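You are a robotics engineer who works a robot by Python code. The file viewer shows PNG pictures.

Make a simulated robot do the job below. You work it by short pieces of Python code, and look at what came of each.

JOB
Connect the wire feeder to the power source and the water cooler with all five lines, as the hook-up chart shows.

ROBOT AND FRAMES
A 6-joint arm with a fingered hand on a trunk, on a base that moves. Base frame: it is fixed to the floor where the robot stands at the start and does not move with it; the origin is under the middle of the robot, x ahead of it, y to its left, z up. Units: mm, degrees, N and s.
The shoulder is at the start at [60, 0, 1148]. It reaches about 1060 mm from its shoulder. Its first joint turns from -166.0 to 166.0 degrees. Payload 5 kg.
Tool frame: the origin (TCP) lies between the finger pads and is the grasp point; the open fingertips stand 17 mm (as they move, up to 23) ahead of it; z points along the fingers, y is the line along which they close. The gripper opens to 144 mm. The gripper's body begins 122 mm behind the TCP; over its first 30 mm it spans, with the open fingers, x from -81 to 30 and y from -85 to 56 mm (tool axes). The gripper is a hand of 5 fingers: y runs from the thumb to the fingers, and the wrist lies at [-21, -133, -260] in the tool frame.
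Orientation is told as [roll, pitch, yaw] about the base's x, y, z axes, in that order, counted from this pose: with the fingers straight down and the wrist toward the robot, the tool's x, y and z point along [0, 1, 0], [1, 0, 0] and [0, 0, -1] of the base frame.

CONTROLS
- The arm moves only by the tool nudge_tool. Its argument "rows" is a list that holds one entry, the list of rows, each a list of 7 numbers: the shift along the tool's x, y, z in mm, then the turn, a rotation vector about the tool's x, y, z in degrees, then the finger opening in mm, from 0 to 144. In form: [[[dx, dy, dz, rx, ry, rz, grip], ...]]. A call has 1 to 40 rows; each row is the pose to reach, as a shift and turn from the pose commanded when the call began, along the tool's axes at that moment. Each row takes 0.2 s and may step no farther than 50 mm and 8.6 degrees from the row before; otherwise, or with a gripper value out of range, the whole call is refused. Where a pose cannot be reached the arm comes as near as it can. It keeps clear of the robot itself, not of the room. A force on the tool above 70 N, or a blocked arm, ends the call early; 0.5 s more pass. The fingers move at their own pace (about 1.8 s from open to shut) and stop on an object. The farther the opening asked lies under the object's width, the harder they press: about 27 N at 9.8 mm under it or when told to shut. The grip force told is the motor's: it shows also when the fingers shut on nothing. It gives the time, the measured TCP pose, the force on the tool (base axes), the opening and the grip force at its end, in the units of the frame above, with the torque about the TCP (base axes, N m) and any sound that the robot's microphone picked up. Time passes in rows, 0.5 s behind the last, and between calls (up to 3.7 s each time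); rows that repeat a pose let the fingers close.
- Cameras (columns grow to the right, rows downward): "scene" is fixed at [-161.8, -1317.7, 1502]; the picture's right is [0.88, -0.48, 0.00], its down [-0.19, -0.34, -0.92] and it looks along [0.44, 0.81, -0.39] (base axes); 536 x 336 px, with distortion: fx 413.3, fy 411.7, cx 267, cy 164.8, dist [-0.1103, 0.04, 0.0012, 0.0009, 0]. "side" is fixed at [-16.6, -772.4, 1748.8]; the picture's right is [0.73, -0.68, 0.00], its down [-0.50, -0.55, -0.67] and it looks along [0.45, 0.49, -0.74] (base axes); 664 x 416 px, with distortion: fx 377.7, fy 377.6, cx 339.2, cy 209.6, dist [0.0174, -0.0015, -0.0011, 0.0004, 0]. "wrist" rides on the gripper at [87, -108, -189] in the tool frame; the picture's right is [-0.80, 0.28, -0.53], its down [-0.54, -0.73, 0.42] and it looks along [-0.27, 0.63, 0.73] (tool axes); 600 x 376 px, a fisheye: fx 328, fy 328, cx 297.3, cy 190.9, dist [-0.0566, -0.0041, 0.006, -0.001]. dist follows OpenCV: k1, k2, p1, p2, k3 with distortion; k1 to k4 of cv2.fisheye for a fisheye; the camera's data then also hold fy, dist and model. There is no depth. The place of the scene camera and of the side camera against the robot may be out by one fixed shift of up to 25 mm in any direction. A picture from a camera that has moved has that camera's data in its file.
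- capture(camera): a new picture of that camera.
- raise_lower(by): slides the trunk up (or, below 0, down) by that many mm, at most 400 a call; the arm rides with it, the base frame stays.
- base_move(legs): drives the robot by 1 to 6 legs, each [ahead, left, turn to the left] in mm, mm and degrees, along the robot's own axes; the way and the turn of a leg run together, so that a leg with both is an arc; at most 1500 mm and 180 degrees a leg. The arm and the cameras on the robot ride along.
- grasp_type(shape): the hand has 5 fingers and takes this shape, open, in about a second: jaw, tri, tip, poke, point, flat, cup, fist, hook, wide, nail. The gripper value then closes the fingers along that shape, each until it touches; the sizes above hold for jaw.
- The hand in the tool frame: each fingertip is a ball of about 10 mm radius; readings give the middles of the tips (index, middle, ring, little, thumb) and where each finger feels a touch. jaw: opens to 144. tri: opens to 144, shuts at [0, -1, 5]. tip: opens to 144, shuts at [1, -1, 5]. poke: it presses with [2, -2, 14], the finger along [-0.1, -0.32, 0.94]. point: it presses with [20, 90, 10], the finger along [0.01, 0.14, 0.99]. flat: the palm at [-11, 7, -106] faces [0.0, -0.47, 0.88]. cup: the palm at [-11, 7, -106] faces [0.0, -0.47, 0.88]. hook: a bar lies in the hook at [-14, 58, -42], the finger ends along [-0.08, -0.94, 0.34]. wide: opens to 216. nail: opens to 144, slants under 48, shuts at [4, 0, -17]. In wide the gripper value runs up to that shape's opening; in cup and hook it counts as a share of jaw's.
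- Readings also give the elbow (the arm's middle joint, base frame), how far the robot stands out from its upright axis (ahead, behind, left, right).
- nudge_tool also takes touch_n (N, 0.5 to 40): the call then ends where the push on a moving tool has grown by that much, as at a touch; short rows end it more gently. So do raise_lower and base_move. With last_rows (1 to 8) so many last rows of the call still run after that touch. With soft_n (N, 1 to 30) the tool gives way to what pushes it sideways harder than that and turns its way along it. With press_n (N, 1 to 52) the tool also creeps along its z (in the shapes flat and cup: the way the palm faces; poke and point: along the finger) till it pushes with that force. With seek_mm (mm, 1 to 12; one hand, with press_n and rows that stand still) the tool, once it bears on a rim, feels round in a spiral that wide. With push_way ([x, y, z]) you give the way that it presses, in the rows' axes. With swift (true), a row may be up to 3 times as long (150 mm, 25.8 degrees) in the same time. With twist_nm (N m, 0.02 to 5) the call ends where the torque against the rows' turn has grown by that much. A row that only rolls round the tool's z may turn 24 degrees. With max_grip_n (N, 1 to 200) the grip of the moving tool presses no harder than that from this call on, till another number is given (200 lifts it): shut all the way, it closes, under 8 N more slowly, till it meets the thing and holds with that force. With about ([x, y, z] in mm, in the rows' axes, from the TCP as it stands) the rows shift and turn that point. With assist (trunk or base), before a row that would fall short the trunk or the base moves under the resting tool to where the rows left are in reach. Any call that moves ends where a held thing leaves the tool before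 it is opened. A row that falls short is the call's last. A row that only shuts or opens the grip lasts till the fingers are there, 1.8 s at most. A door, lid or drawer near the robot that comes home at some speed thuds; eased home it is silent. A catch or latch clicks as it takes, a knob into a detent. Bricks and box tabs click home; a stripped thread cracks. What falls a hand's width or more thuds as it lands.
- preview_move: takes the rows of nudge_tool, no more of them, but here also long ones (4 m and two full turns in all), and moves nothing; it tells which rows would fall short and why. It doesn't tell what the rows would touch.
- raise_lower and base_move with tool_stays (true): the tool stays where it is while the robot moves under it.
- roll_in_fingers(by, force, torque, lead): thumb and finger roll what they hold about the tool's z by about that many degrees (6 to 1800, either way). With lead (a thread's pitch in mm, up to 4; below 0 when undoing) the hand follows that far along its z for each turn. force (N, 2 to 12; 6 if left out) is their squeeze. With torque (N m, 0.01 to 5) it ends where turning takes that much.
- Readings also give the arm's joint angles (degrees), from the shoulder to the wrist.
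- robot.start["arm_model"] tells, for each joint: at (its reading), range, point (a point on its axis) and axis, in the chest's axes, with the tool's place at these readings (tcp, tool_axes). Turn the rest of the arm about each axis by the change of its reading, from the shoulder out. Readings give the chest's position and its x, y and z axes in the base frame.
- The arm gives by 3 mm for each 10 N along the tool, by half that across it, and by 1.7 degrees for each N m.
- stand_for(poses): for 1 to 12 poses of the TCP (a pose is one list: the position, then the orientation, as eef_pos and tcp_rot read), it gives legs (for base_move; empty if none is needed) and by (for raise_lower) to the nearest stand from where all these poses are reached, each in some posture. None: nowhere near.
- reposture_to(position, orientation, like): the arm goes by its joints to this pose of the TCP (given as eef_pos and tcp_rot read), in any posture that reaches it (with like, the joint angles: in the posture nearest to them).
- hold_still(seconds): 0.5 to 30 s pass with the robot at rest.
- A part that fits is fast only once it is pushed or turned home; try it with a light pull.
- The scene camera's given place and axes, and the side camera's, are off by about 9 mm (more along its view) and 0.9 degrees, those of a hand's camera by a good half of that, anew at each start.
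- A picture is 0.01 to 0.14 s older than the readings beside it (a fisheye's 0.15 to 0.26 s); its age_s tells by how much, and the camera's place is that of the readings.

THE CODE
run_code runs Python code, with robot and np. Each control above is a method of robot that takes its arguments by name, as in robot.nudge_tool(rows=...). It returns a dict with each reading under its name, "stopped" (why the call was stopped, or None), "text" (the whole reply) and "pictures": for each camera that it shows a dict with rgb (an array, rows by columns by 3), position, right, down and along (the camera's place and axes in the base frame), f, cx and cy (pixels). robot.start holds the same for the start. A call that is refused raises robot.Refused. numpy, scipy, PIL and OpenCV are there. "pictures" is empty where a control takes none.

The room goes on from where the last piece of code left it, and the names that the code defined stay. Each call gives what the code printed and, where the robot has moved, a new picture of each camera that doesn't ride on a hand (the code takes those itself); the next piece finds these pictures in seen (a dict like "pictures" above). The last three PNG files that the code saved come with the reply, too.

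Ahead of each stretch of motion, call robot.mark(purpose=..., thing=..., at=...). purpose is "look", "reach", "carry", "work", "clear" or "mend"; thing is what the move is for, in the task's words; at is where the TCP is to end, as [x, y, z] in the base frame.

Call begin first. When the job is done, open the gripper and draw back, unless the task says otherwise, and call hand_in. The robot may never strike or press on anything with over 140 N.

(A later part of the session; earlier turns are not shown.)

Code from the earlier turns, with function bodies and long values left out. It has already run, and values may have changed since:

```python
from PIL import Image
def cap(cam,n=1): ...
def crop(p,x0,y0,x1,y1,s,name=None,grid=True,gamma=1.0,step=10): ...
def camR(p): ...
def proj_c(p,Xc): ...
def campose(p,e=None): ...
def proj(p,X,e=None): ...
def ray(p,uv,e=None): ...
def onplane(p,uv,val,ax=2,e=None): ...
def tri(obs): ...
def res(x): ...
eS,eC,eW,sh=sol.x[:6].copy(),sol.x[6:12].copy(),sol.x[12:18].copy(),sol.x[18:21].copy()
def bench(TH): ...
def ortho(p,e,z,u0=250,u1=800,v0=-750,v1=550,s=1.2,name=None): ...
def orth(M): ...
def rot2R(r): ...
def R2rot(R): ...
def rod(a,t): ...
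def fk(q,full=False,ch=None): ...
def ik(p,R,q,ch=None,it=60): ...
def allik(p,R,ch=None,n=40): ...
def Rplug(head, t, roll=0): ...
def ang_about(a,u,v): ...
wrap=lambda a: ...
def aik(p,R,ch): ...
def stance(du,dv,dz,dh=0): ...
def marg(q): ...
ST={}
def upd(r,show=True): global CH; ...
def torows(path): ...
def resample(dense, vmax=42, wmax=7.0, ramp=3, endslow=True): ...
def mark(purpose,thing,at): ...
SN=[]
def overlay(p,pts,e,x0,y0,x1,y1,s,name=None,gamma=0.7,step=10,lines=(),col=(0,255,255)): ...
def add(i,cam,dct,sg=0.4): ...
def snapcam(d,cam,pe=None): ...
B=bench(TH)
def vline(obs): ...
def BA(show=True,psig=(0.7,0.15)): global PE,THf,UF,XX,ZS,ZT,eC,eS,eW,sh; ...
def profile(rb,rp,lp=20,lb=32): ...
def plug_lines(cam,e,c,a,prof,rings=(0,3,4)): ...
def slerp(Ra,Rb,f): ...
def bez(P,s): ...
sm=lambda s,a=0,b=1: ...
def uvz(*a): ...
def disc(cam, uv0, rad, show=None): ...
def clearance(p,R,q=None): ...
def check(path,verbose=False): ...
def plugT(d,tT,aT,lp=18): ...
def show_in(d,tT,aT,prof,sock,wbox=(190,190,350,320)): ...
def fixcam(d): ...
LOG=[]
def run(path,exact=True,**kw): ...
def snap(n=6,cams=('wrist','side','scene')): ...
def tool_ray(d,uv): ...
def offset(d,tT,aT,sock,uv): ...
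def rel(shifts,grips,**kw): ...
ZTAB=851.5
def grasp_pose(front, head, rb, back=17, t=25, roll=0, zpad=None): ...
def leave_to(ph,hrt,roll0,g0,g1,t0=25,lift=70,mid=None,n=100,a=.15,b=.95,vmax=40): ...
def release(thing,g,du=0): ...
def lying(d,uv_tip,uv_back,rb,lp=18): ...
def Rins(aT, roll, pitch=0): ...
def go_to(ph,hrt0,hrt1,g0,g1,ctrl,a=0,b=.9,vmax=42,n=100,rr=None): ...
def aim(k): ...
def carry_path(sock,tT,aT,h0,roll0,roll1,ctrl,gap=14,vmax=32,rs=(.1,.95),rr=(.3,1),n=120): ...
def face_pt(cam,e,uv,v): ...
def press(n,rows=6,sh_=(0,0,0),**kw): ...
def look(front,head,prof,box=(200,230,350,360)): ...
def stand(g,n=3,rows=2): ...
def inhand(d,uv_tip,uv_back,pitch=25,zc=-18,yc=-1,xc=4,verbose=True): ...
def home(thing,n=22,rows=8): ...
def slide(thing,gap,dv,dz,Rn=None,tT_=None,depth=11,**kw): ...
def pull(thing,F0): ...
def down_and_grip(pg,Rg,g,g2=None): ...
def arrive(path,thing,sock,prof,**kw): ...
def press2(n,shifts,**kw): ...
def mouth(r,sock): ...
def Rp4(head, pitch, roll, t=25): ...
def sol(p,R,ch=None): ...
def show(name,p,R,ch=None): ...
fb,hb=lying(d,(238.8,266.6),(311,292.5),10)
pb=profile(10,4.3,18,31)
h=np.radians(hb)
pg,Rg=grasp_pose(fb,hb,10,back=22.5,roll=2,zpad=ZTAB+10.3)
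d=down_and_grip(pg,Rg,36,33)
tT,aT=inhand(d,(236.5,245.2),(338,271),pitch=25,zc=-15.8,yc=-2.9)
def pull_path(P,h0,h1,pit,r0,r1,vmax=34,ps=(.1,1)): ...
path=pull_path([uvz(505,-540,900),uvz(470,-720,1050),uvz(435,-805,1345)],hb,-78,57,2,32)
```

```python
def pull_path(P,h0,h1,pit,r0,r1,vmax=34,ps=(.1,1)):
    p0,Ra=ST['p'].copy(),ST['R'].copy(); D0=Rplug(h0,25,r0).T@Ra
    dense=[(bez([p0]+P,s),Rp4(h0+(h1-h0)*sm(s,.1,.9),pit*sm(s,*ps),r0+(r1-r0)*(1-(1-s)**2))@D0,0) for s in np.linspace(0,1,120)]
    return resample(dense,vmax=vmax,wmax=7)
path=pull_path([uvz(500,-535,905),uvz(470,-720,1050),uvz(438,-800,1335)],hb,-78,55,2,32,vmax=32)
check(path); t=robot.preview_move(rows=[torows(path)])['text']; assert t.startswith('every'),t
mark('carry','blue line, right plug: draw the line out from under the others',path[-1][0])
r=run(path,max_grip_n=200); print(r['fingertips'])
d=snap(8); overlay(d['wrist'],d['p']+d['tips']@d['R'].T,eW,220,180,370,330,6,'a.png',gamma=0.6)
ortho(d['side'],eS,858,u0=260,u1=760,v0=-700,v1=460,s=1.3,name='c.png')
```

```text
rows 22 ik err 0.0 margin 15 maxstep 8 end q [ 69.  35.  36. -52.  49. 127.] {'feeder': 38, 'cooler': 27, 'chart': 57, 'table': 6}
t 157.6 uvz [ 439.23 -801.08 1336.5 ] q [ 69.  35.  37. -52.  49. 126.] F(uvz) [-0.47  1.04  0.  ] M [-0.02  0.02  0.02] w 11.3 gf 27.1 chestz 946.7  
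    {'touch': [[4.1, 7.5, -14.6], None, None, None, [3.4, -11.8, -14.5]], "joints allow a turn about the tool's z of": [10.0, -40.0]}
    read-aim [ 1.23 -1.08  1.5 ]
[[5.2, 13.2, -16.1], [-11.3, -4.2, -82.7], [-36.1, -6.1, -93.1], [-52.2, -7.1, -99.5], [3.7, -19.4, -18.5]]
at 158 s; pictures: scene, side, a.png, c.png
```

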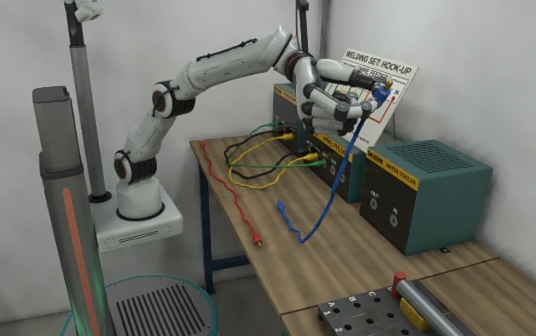

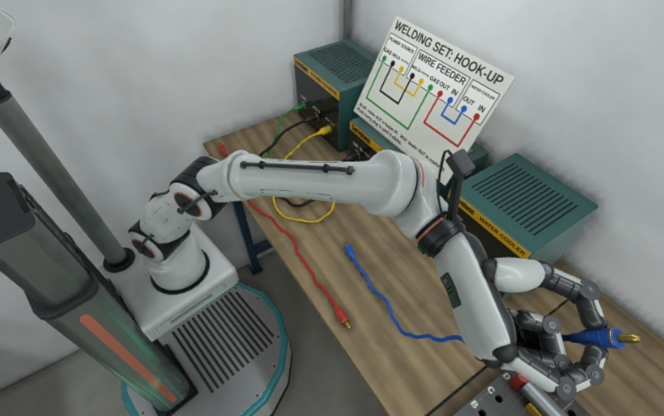

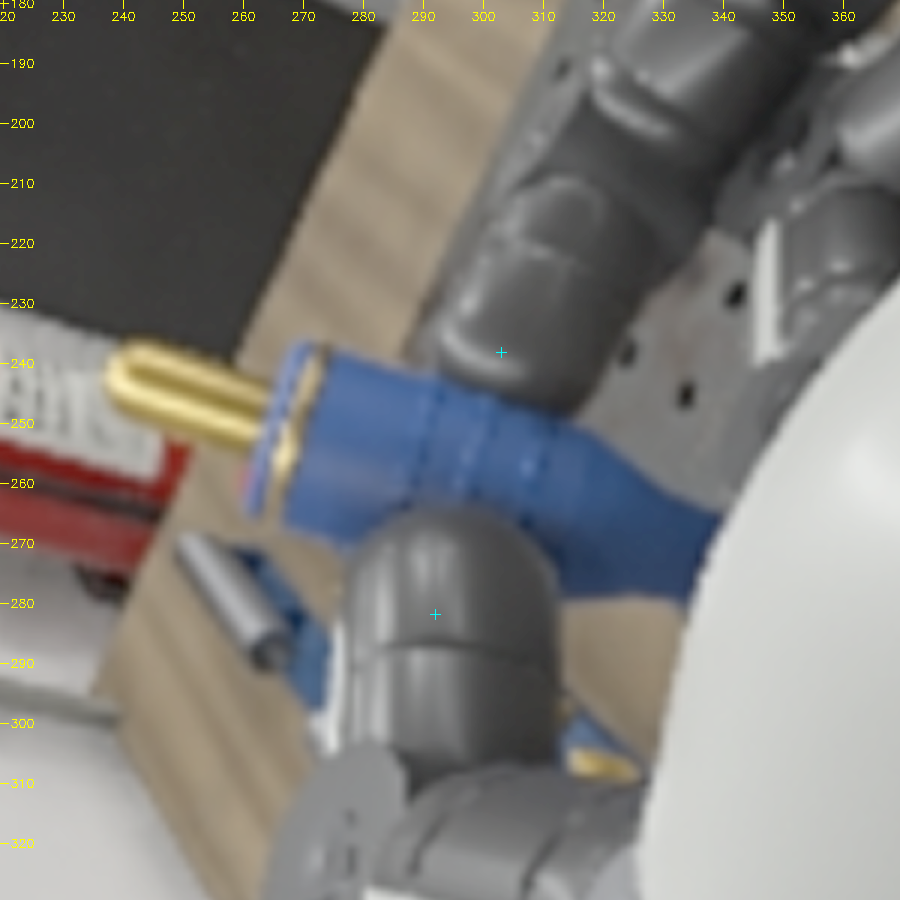

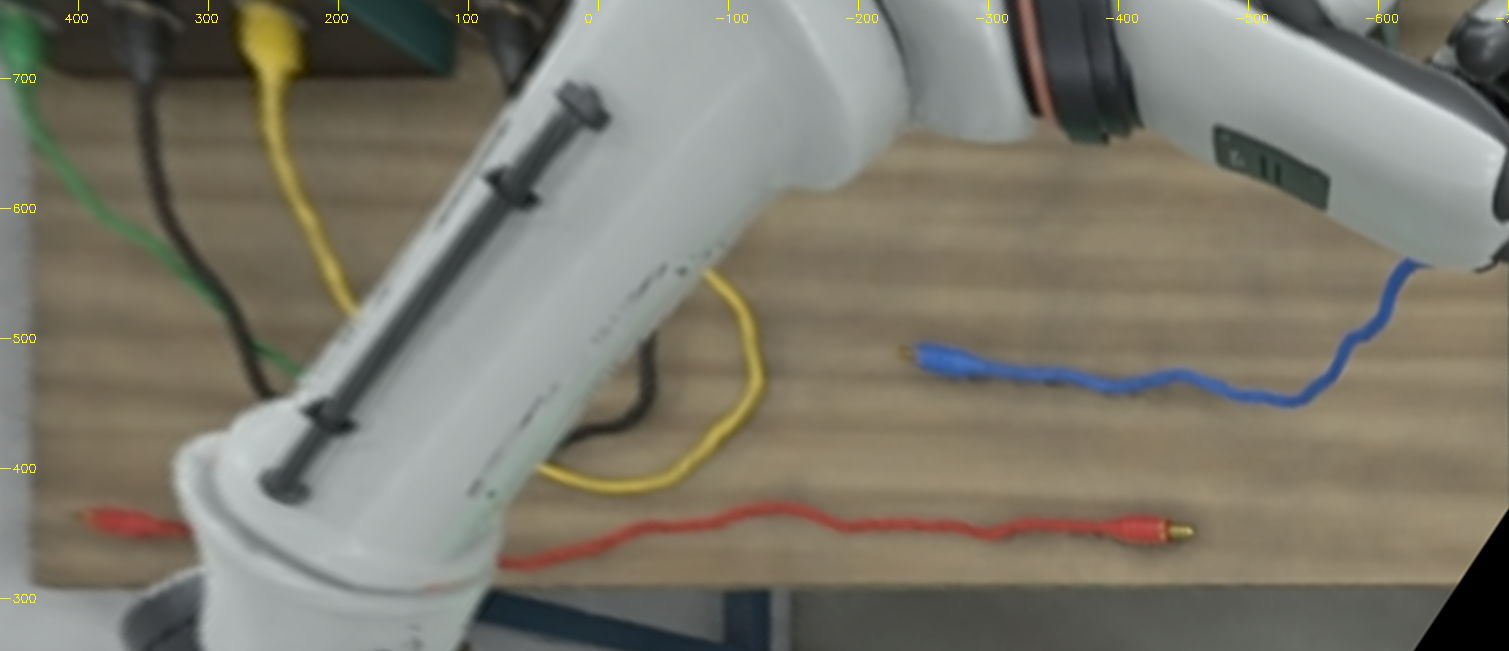

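```python
tT,aT=inhand(d,(236.7,242.0),(337,272.5),pitch=25,zc=-15.5,yc=-2.4)
c,a=plugT(d,tT,aT,18)
ims=[]
for cam,e in(('side',eS),('scene',eC)):
    u,v=proj(d[cam],c,e)[0].round().astype(int)
    w=60 if cam=='side' else 35; s=600/(2*w)
    ims.append(np.vstack([overlay(d[cam],[],e,u-w,v-w,u+w,v+w,s,gamma=0.6),overlay(d[cam],d['p']+d['tips']@d['R'].T,e,u-w,v-w,u+w,v+w,s,lines=plug_lines(d[cam],e,c,a,pb),gamma=0.6)]))
print([i.shape for i in ims]); n=min(i.shape[0] for i in ims)
Image.fromarray(np.hstack([i[:n] for i in ims])).save('b.png')
overlay(d['wrist'],[],eW,225,215,350,295,10,'a.png',lines=plug_lines(d['wrist'],eW,c,a,pb),gamma=0.6)
for cam,e in(('side',eS),('scene',eC),('wrist',eW)): print(cam,((c-campose(d[cam],e)[1])/np.linalg.norm(c-campose(d[cam],e)[1]))@d['R'])
```

```text
tip [39.75 -4.77  1.92] axis [ 0.91 -0.04  0.42] yaw -2.3 at pinch [  4.    -3.22 -14.75]
[(1200, 600, 3), (1200, 600, 3)]
side [-0.81 -0.22  0.54]
scene [-0.5  -0.84 -0.2 ]
wrist [-0.28  0.45  0.85]
at 158 s; pictures: b.png, a.png
```

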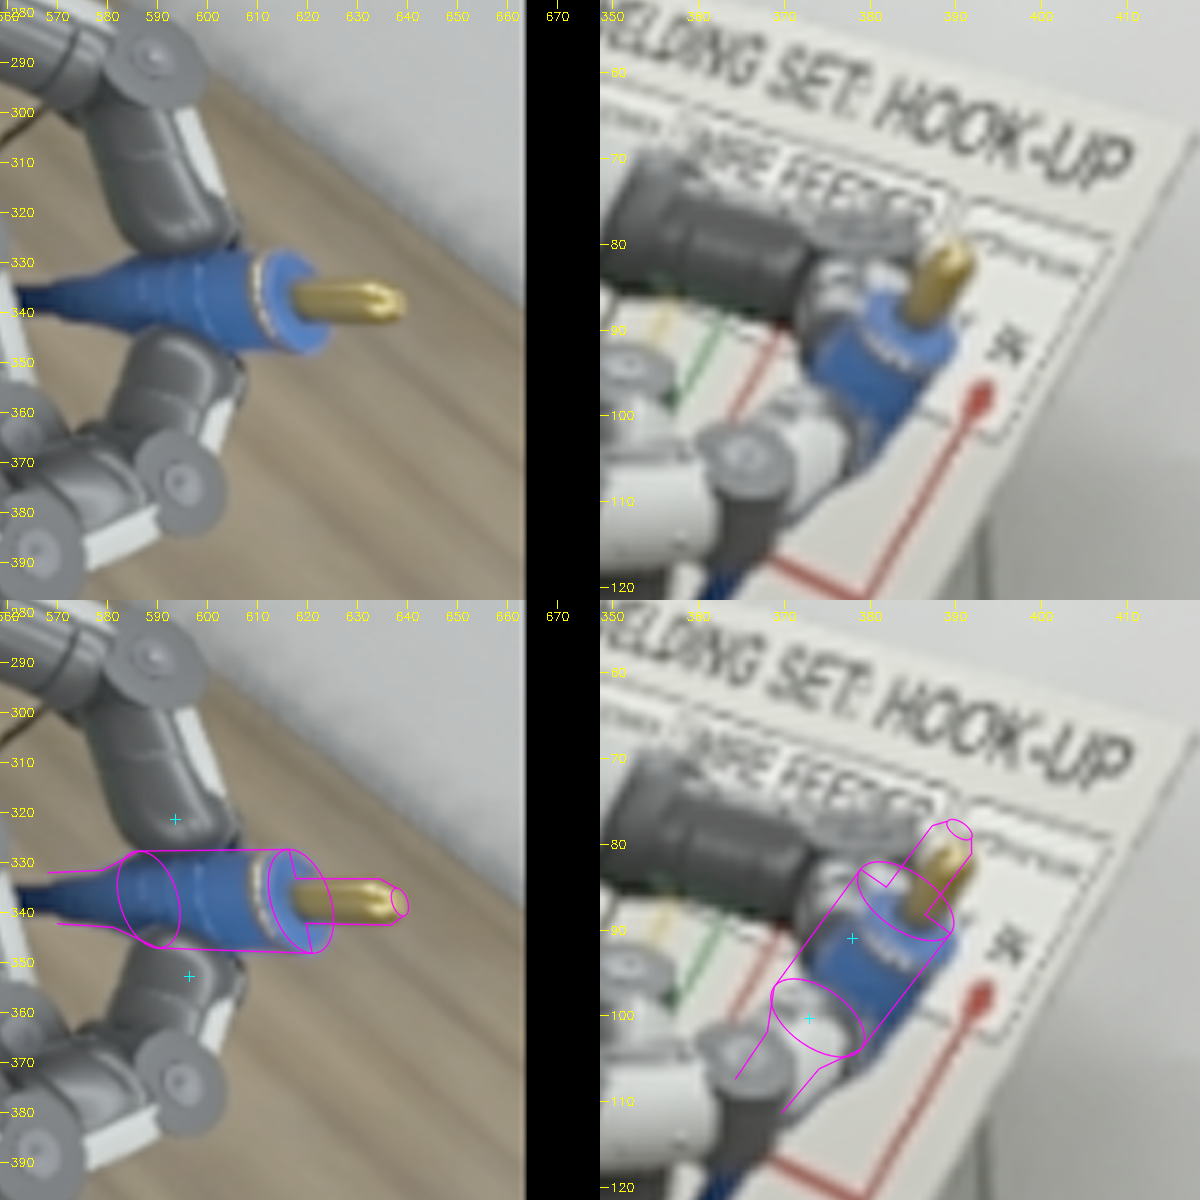

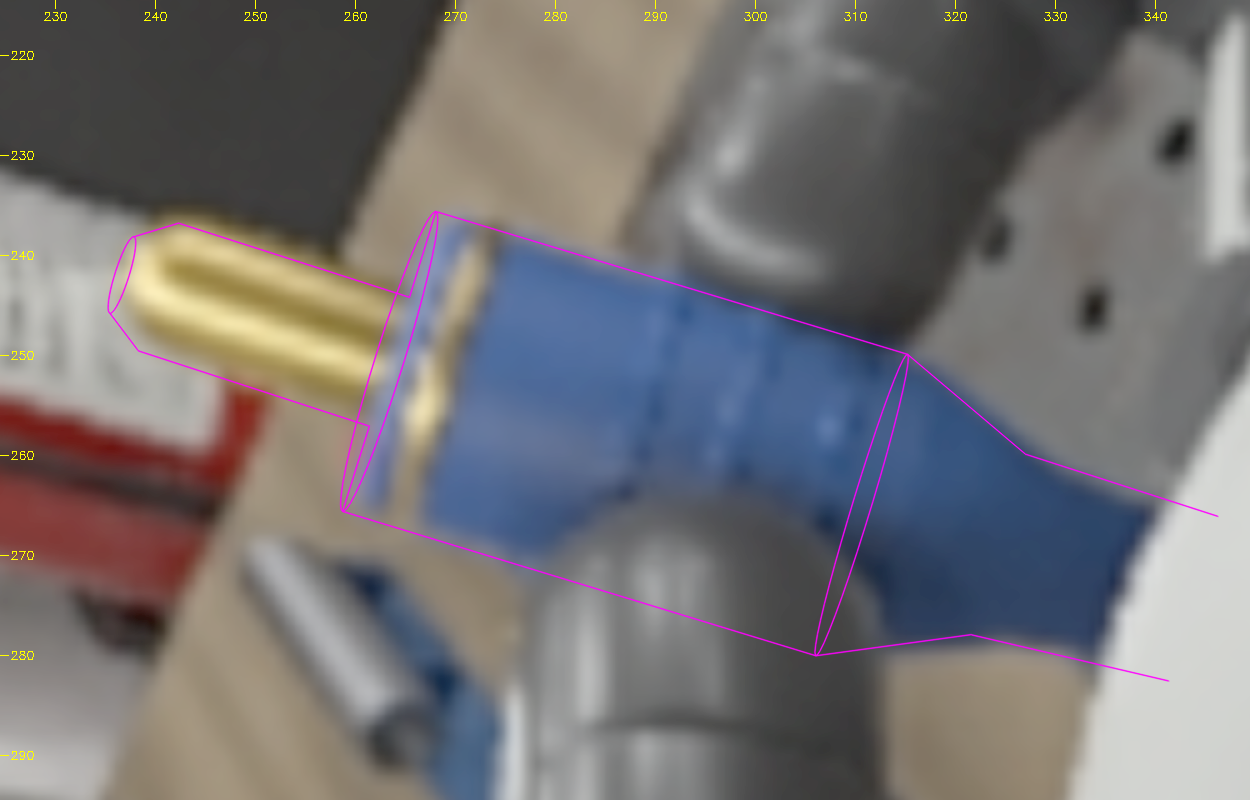

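```python
tT,aT=inhand(d,(236.7,241.8),(337,272.8),pitch=21,zc=-15.0,yc=-2.4)
def return_path(sock,tT,aT,h0,pit0,r0,r1,ctrl,gap=14,vmax=34,hs=(.1,.9),ps=(.25,.95),rr=(.1,.8),n=150):
    Re=Rins(aT,r1); pe=aim(sock)-gap*B[:,0]-Re@tT; p0,Ra=ST['p'].copy(),ST['R'].copy()
    D0=Rp4(h0,pit0,r0).T@Ra; D1=Rplug(0,25,r1).T@Re; P=[p0]+ctrl(p0,pe)+[pe]
    dense=[(bez(P,s),Rp4(h0*(1-sm(s,*hs)),pit0*(1-sm(s,*ps)),r0+(r1-r0)*sm(s,*rr))@slerp(D0,D1,sm(s)),0) for s in np.linspace(0,1,n)]
    return resample(dense,vmax=vmax,wmax=7)
path=return_path('cO',tT,aT,-78,55,32,10,lambda p0,pe:[uvz(480,-690,1240),uvz(560,-700,1050),uvz(590,-600,980),pe+uvz(-55,0,25)],ps=(.05,.85),hs=(.05,.9),rr=(.4,1))
check(path,True); print(robot.preview_move(rows=[torows(path)])['text'])
```

```text
tip [40.32 -5.83 -0.4 ] axis [ 0.93 -0.07  0.36] yaw -4.0 at pinch [  4.    -3.11 -14.35]
[ 440.74 -795.17 1330.91] [ 68.  33.  40. -53.  48. 129.] {}
[ 446.16 -782.91 1318.31] [ 67.  30.  47. -56.  45. 135.] {}
[ 455.47 -765.76 1296.57] [ 66.  26.  56. -62.  43. 143.] {}
[ 466.48 -749.41 1270.78] [ 65.  23.  63. -64.  40. 148.] {}
[ 477.87 -735.04 1243.99] [ 64.  22.  68. -63.  38. 149.] {}
[ 489.44 -721.82 1216.68] [ 64.  20.  72. -59.  35. 147.] {}
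[ 501.04 -709.07 1189.16] [ 64.  20.  74. -51.  33. 140.] {}
[ 512.59 -696.16 1161.69] [ 64.  19.  76. -40.  32. 128.] {}
[ 523.78 -682.78 1134.93] [ 65.  20.  76. -28.  32. 114.] {}
[ 533.81 -669.54 1110.85] [ 66.  21.  75. -17.  35.  99.] {}
[ 542.89 -656.09 1089.  ] [ 67.  22.  73. -10.  40.  87.] {}
[ 551.38 -641.85 1068.51] [67. 24. 71. -7. 46. 77.] {}
[ 559.39 -626.6  1049.23] [66. 26. 69. -7. 51. 70.] {}
[ 566.95 -610.26 1031.12] [65. 28. 66. -8. 57. 63.] {}
[ 574.16 -592.71 1014.1 ] [ 64.  30.  64. -11.  62.  58.] {}
[ 581.16 -573.79  998.02] [ 62.  31.  63. -14.  65.  54.] {}
[ 588.18 -553.22  982.62] [ 60.  31.  63. -18.  67.  51.] {}
[ 595.65 -530.4   967.5 ] [ 58.  31.  65. -21.  66.  49.] {}
[ 604.5  -504.35  952.  ] [ 54.  29.  69. -25.  64.  49.] {}
[ 615.39 -477.68  937.02] [ 51.  27.  75. -28.  59.  51.] {}
[ 629.38 -455.92  923.62] [ 48.  26.  79. -31.  55.  58.] {}
[ 642.77 -447.08  914.96] [ 46.  26.  79. -34.  54.  62.] {'cooler': 48}
[ 649.49 -446.1   911.64] [ 46.  27.  79. -34.  54.  62.] {'cooler': 41}
rows 23 ik err 0.0 margin 23 maxstep 15 end q [ 46.  27.  79. -34.  54.  62.] {'cooler': 41, 'table': 65}
every row is in reach
fingertips at the last pose, as now bent (base frame): [[566.0, -562.0, 924.0], [530.0, -545.0, 984.0], [505.0, -537.0, 985.0], [488.0, -532.0, 986.0], [571.0, -529.0, 931.0]]
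at 158 s; pictures: scene, side
```

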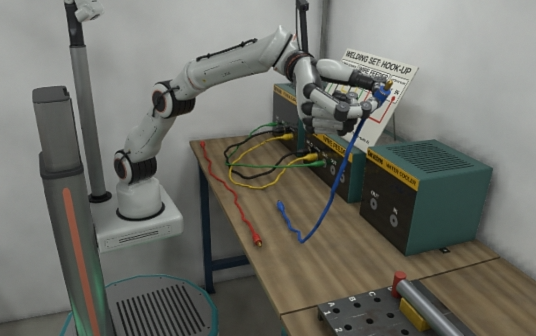

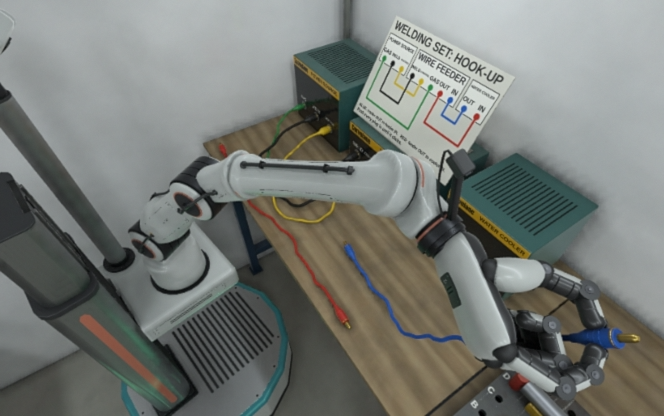

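```python
d=arrive(path,'blue line, right plug to water cooler OUT','cO',pb,max_grip_n=200)
```

```text
t 162.7 uvz [ 649.57 -446.69  909.8 ] q [ 45.  28.  78. -34.  54.  62.] F(uvz) [-0.43 -0.47 -1.6 ] M [ 0.01 -0.02  0.01] w 11.1 gf 27.0 chestz 946.8  
    {'touch': [[4.1, 8.1, -14.9], None, None, None, [4.0, -12.5, -15.3]], "joints allow a turn about the tool's z of": [50.0, -30.0]}
    read-aim [ 0.09 -0.59 -1.84]
[[5.2, 13.2, -16.1], [-11.3, -4.2, -82.7], [-36.1, -6.1, -93.1], [-52.2, -7.1, -99.5], [4.3, -19.0, -18.3]]
at 163 s; pictures: scene, side, a.png, b.png, c.png
```

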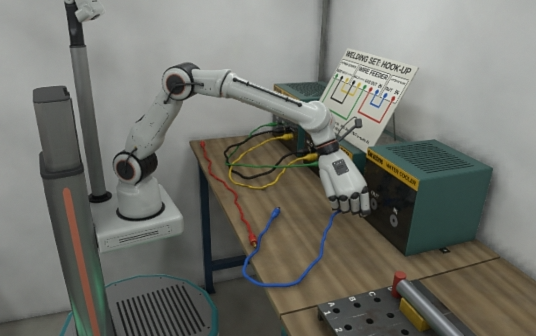

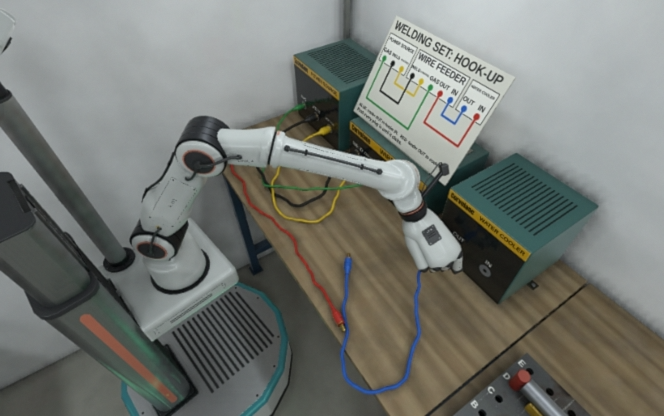

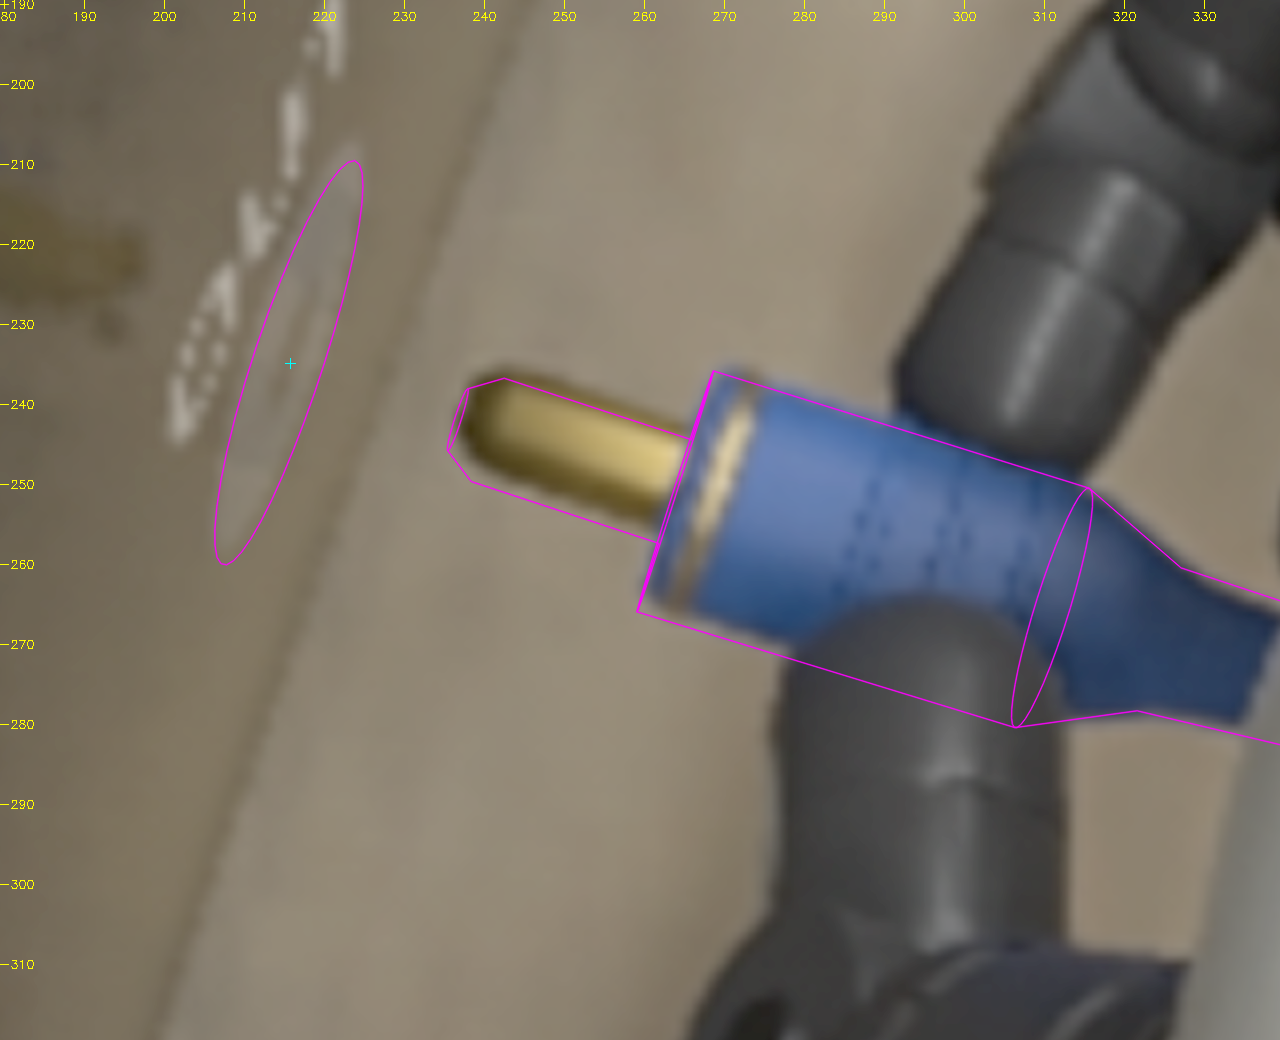

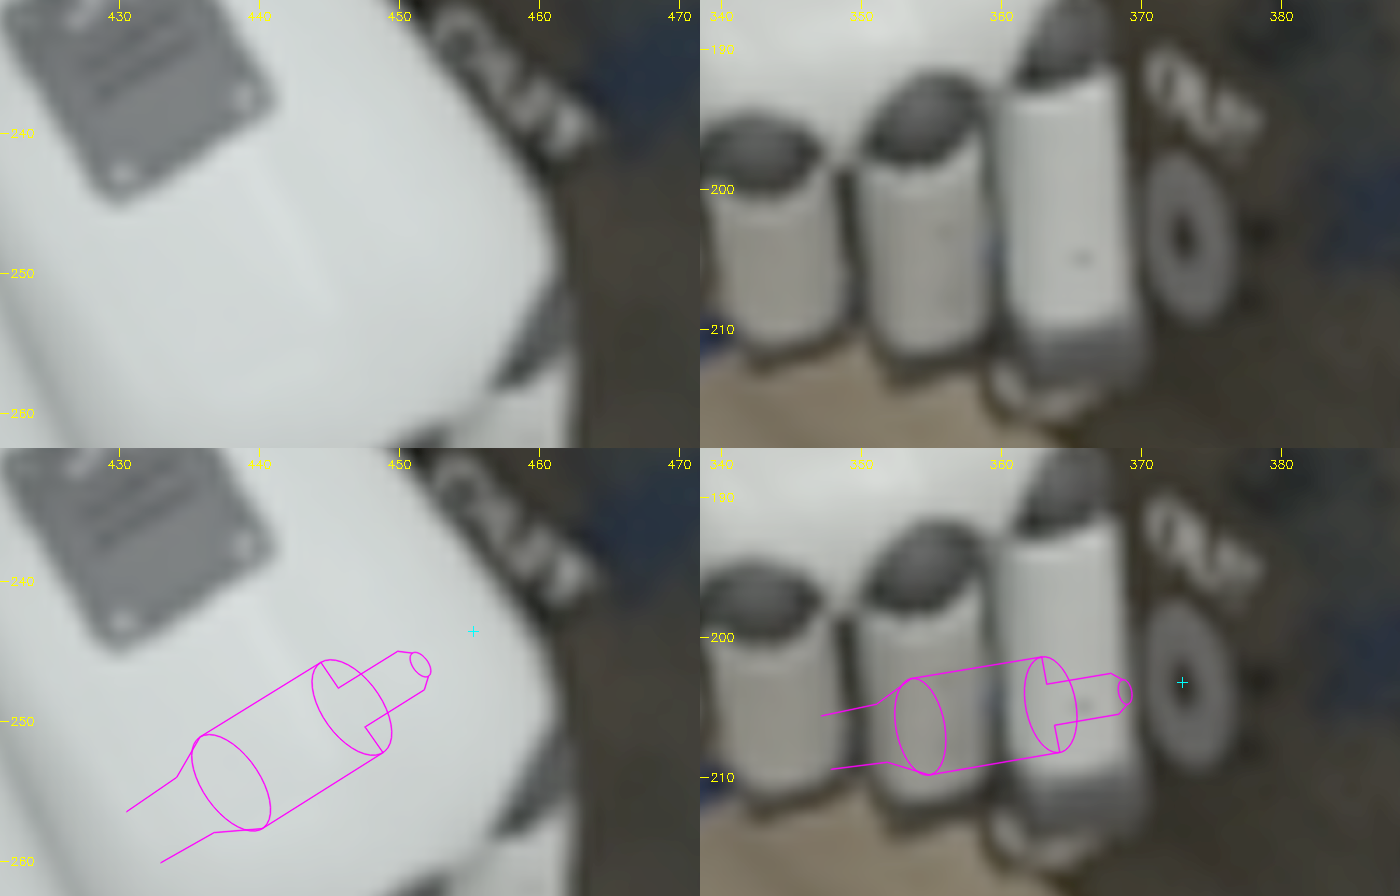

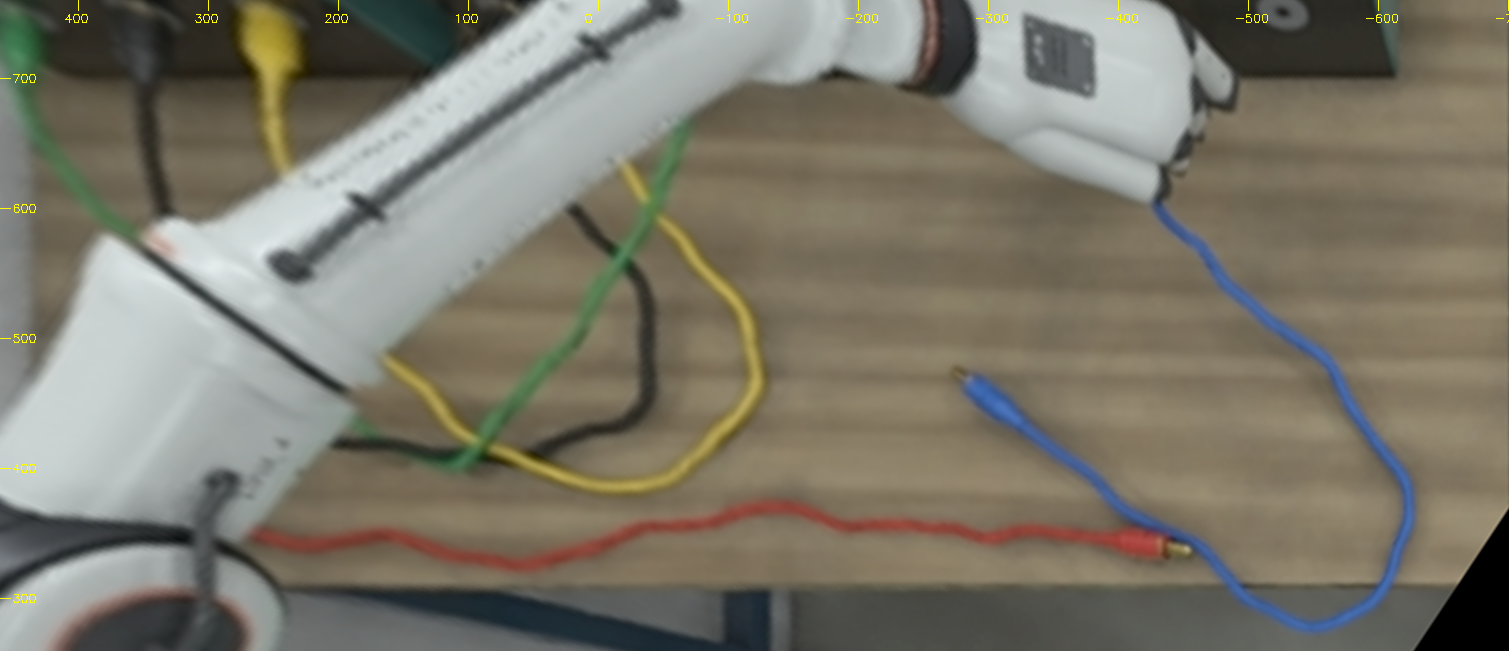

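```python
d=snap(12)
for pt in(17,19,21):
    tT,aT=inhand(d,(236.7,241.0),(337,272.6),pitch=pt,zc=-15,yc=-2.6); offset(d,tT,aT,'cO',(215.6,233.8))
def enh(d,x0,y0,x1,y1,s,lo,hi):
    im=d['wrist']['rgb'].astype(np.float32); im=np.clip((im-lo)/(hi-lo),0,1)*255
    return crop(im.astype(np.uint8),x0,y0,x1,y1,s)
Image.fromarray(enh(d,195,200,255,270,14,45,100)).save('a.png')
print(ST['p']@B, aim('cO')@B)
```

```text
tip [41.26 -6.75 -3.37] axis [ 0.95 -0.1   0.29] yaw -5.7 at pinch [  4.    -2.85 -14.76]
socket seen [ 702.28 -445.93  926.  ] model [ 701.82 -445.49  925.41] tip [ 687.75 -445.15  928.77] axis [1.   0.02 0.07] sock-tip [14.53 -0.78 -2.77]
tip [40.97 -6.07 -2.04] axis [ 0.94 -0.08  0.32] yaw -4.7 at pinch [  4.    -2.85 -14.76]
socket seen [ 702.28 -445.93  926.  ] model [ 701.82 -445.49  925.41] tip [ 687.9  -445.61  927.32] axis [1.   0.01 0.03] sock-tip [14.38 -0.32 -1.32]
tip [40.67 -5.38 -0.69] axis [ 0.93 -0.06  0.36] yaw -3.7 at pinch [  4.    -2.85 -14.76]
socket seen [ 702.28 -445.93  926.  ] model [ 701.82 -445.49  925.41] tip [ 688.05 -446.06  925.85] axis [ 1.   -0.   -0.01] sock-tip [14.23  0.13  0.15]
[ 649.98 -446.26  910.55] [ 701.3  -445.49  926.8 ]
at 163 s; pictures: a.png
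```

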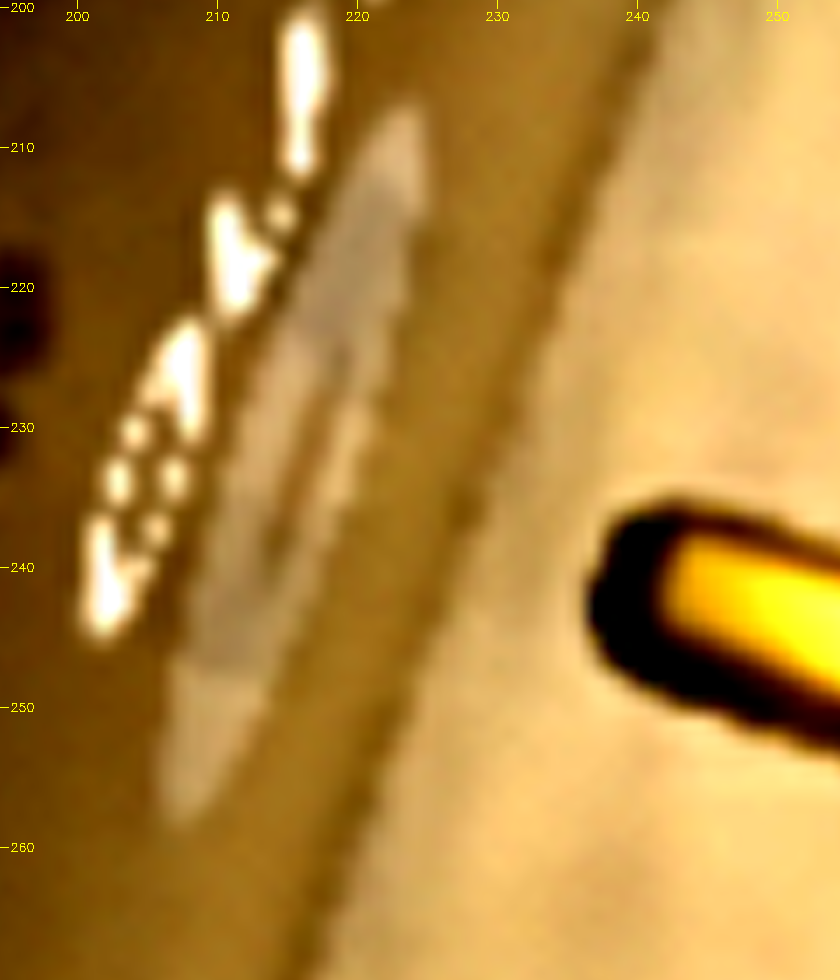

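```python
tT,aT=inhand(d,(236.7,241.2),(337,272.6),pitch=19,zc=-15,yc=-2.6); offset(d,tT,aT,'cO',(215.7,232.6))
ok=slide('blue line, right plug into water cooler OUT',14.4,-1.0,-1.0,Rins(aT,10),tT,depth=12,max_grip_n=200)
if ok:
    home('blue line, right plug',22,8)
else:
    d=snap(8); show_in(d,tT,aT,pb,'cO',wbox=(180,190,340,320))
```

```text
tip [40.91 -6.18 -2.02] axis [ 0.94 -0.08  0.32] yaw -4.8 at pinch [  4.    -2.89 -14.73]
socket seen [ 702.5  -446.71  926.  ] model [ 701.82 -445.49  925.41] tip [ 687.86 -445.48  927.3 ] axis [1.   0.01 0.03] sock-tip [14.64 -1.22 -1.3 ]
t 164.7 uvz [ 665.36 -448.49  911.  ] q [ 44.  31.  73. -37.  59.  62.] F(uvz) [-6.07 -0.07  0.8 ] M [ 0.01 -0.08  0.04] w 10.8 gf 27.3 chestz 946.9 STOP stopped in row 7: the force on the tool changed by as much as was asked; the commanded pose now lies on the row's line, as far along as the tool got
    {'touch': [[3.1, 7.7, -14.5], None, None, None, [3.7, -10.8, -13.8]], "joints allow a turn about the tool's z of": [40.0, -30.0], 'stopped in row 7': "the force on the tool changed by as much as was asked; the commanded pose now lies on the row's line, as far along as the tool got"}
    read-aim [-10.48  -1.66   0.21]
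    depth 1.5 NOT IN [4.5, 13.8, -16.0] [2.7, -19.0, -18.7]
at 165 s; pictures: scene, side, a.png, b.png
```

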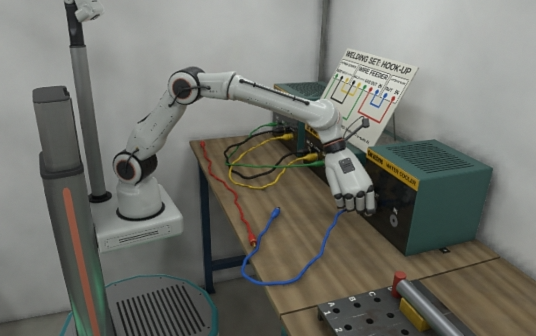

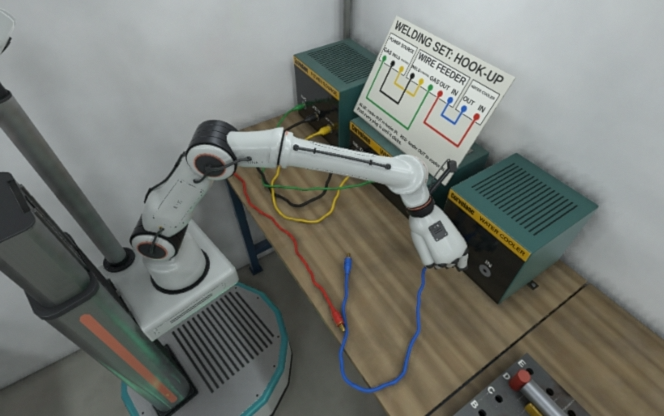

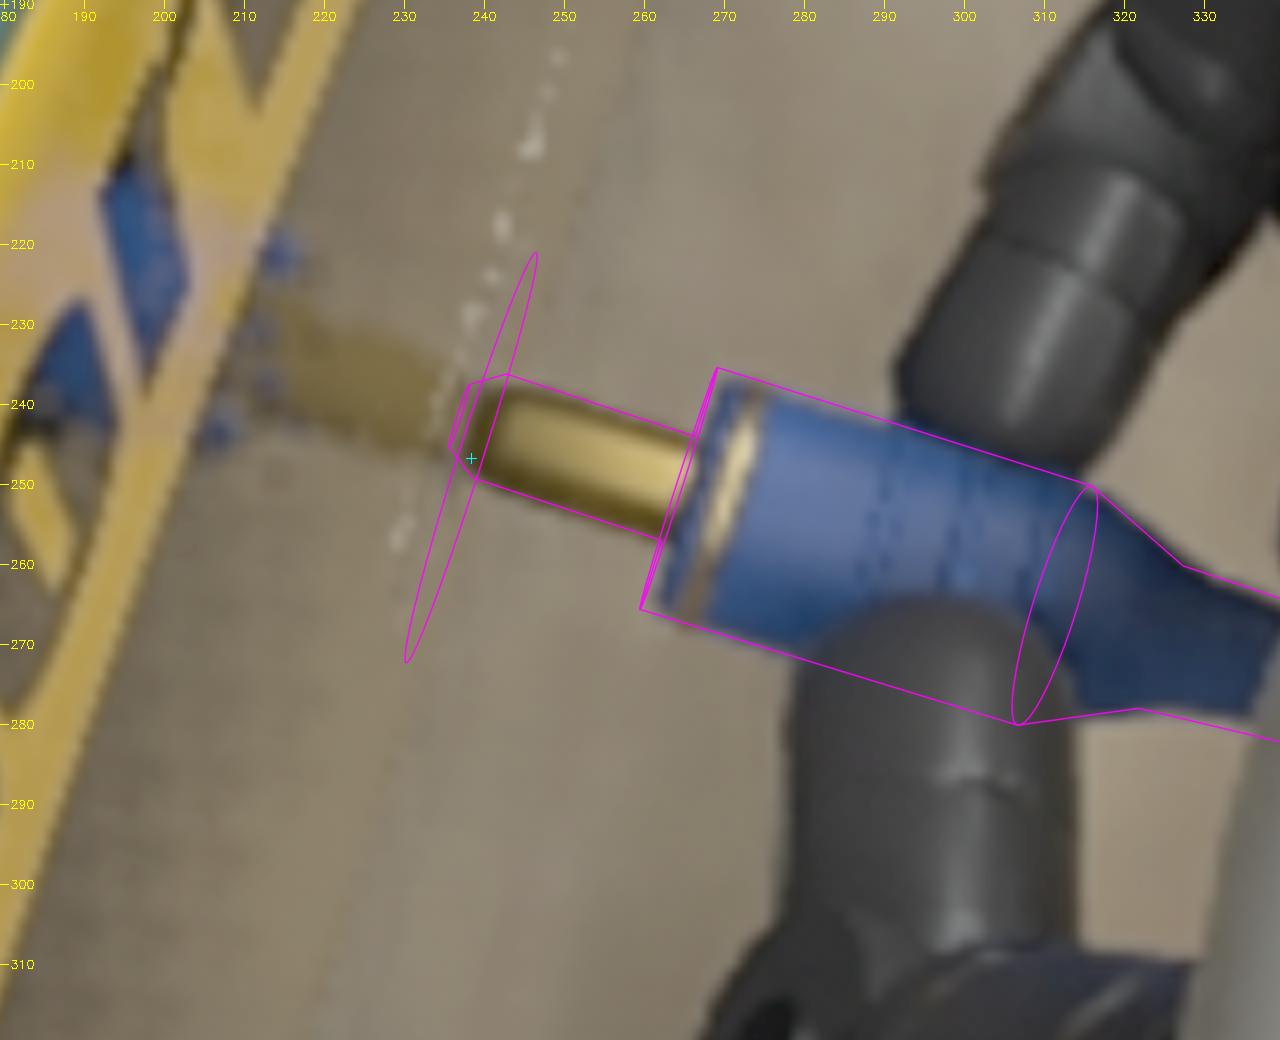

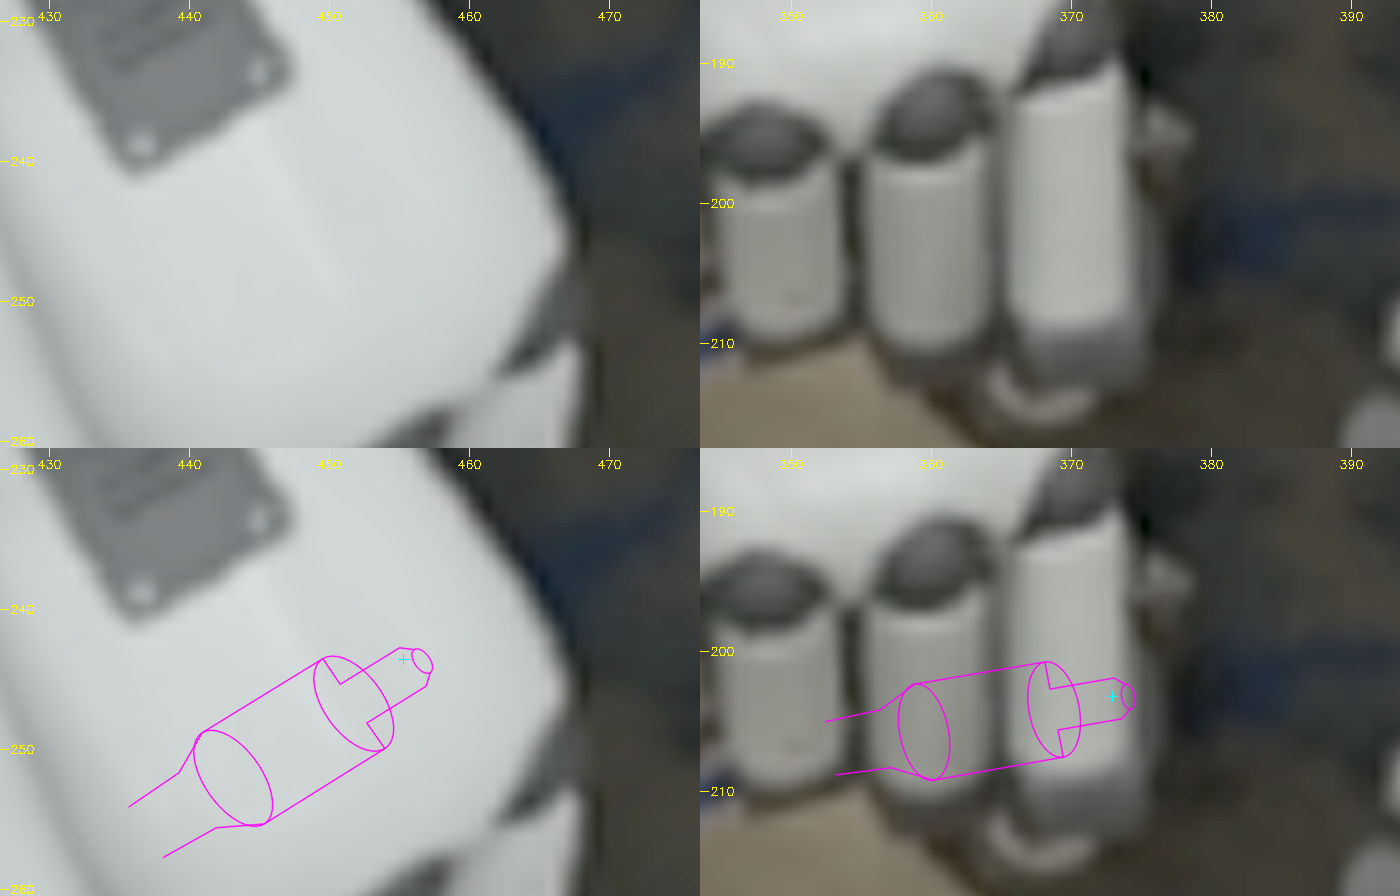

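```python
d=snap(25)
Image.fromarray(enh(d,215,210,275,280,14,55,105)).save('a.png')
print(ST['p']@B)
for i in(-3,-2,-1): print(SN[i]['p']@B, SN[i]['R']@aT@B)
print(LOG[-1])
```

```text
[ 665.32 -448.23  910.85]
[ 649.98 -446.26  910.55] [1.   0.01 0.03]
[ 665.33 -448.32  910.9 ] [ 1. -0.  0.]
[ 665.32 -448.23  910.85] [ 1. -0.  0.]
(array([ 595.71, -549.14,  910.79]), array([ 585.1, -549.1,  911. ]), {'touch_n': 11, 'max_grip_n': 200}, "stopped in row 7: the force on the tool changed by as much as was asked; the commanded pose now lies on the row's line, as far along as the tool got")
at 165 s; pictures: a.png
```

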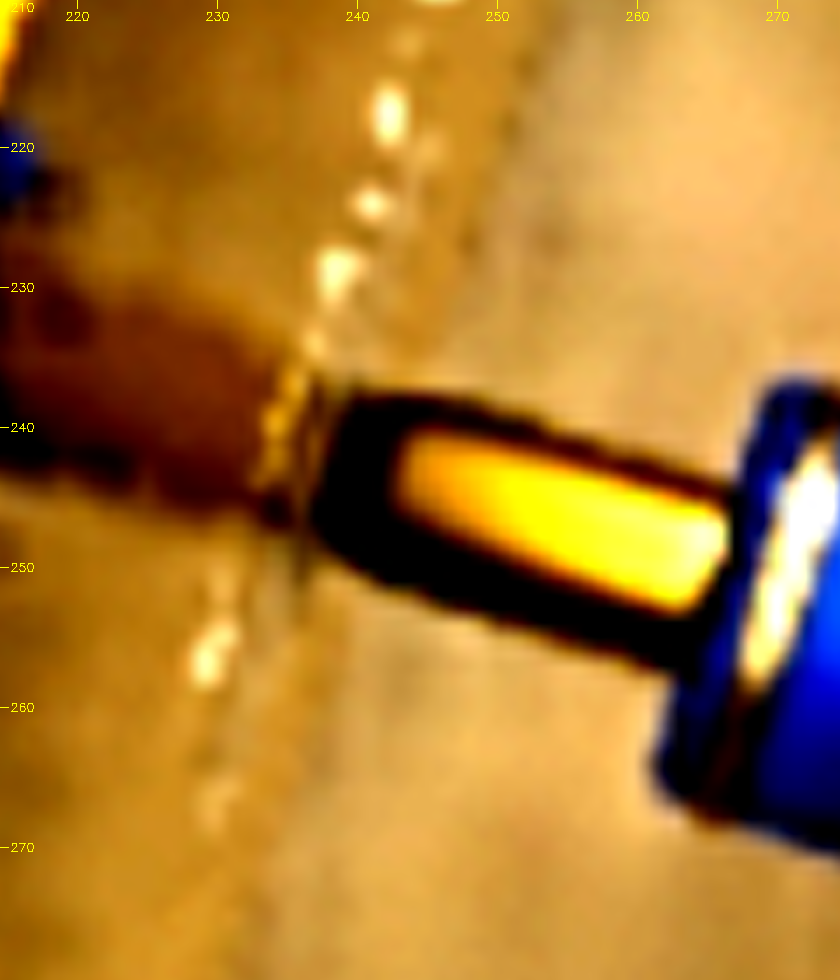

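```python
pk_,Rk_=ST['p'].copy(),ST['R'].copy()
r=robot.hold_still(seconds=1.0); print({k:r[k] for k in('ft_force','mean force','moment','eef_pos','time_s') if k in r})
print(np.array(r.get('mean force',r['ft_force']))@B, np.array(r['moment'])@B); print(r['text'][:600])
```

```text
{'ft_force': [-5.2, 0.9, 0.2], 'mean force': [-5.2, 0.29, -0.2], 'moment': [0.02, -0.11, 0.05], 'eef_pos': [585.1, -548.7, 910.8], 'time_s': 165.7}
[-5.18 -0.55 -0.2 ] [ 0.04 -0.11  0.05]
time_s: 165.7
eef_pos: [585.1, -548.7, 910.8]
tcp_rot: [18.4, 9.8, -104.4]
ft_force: [-5.2, 0.9, 0.2]
mean force: [-5.2, 0.29, -0.2]
moment: [0.02, -0.11, 0.05]
grip_width: 10.8
grasp_force: 26.8
shape: nail
fingertips: [[4.5, 13.8, -16.0], [-11.3, -4.2, -82.7], [-36.1, -6.1, -93.1], [-52.2, -7.1, -99.5], [2.7, -19.0, -18.7]]
touch: [[3.0, 7.9, -13.7], -, -, -, [4.1, -10.8, -14.5]]
joint angles: [44.1, 31.0, 0.0, 72.8, -36.9, 58.7, 62.0]
elbow: [214.7, -149.9, 1231.4]
trunk travel left (down, up): [-356.0, 234.0]
robot x, y, heading: [0.7, 2.4, -0.0]
stands out: [641.0, 319.0, 319.0, 628.0]
ch
at 166 s; pictures: scene, side
```

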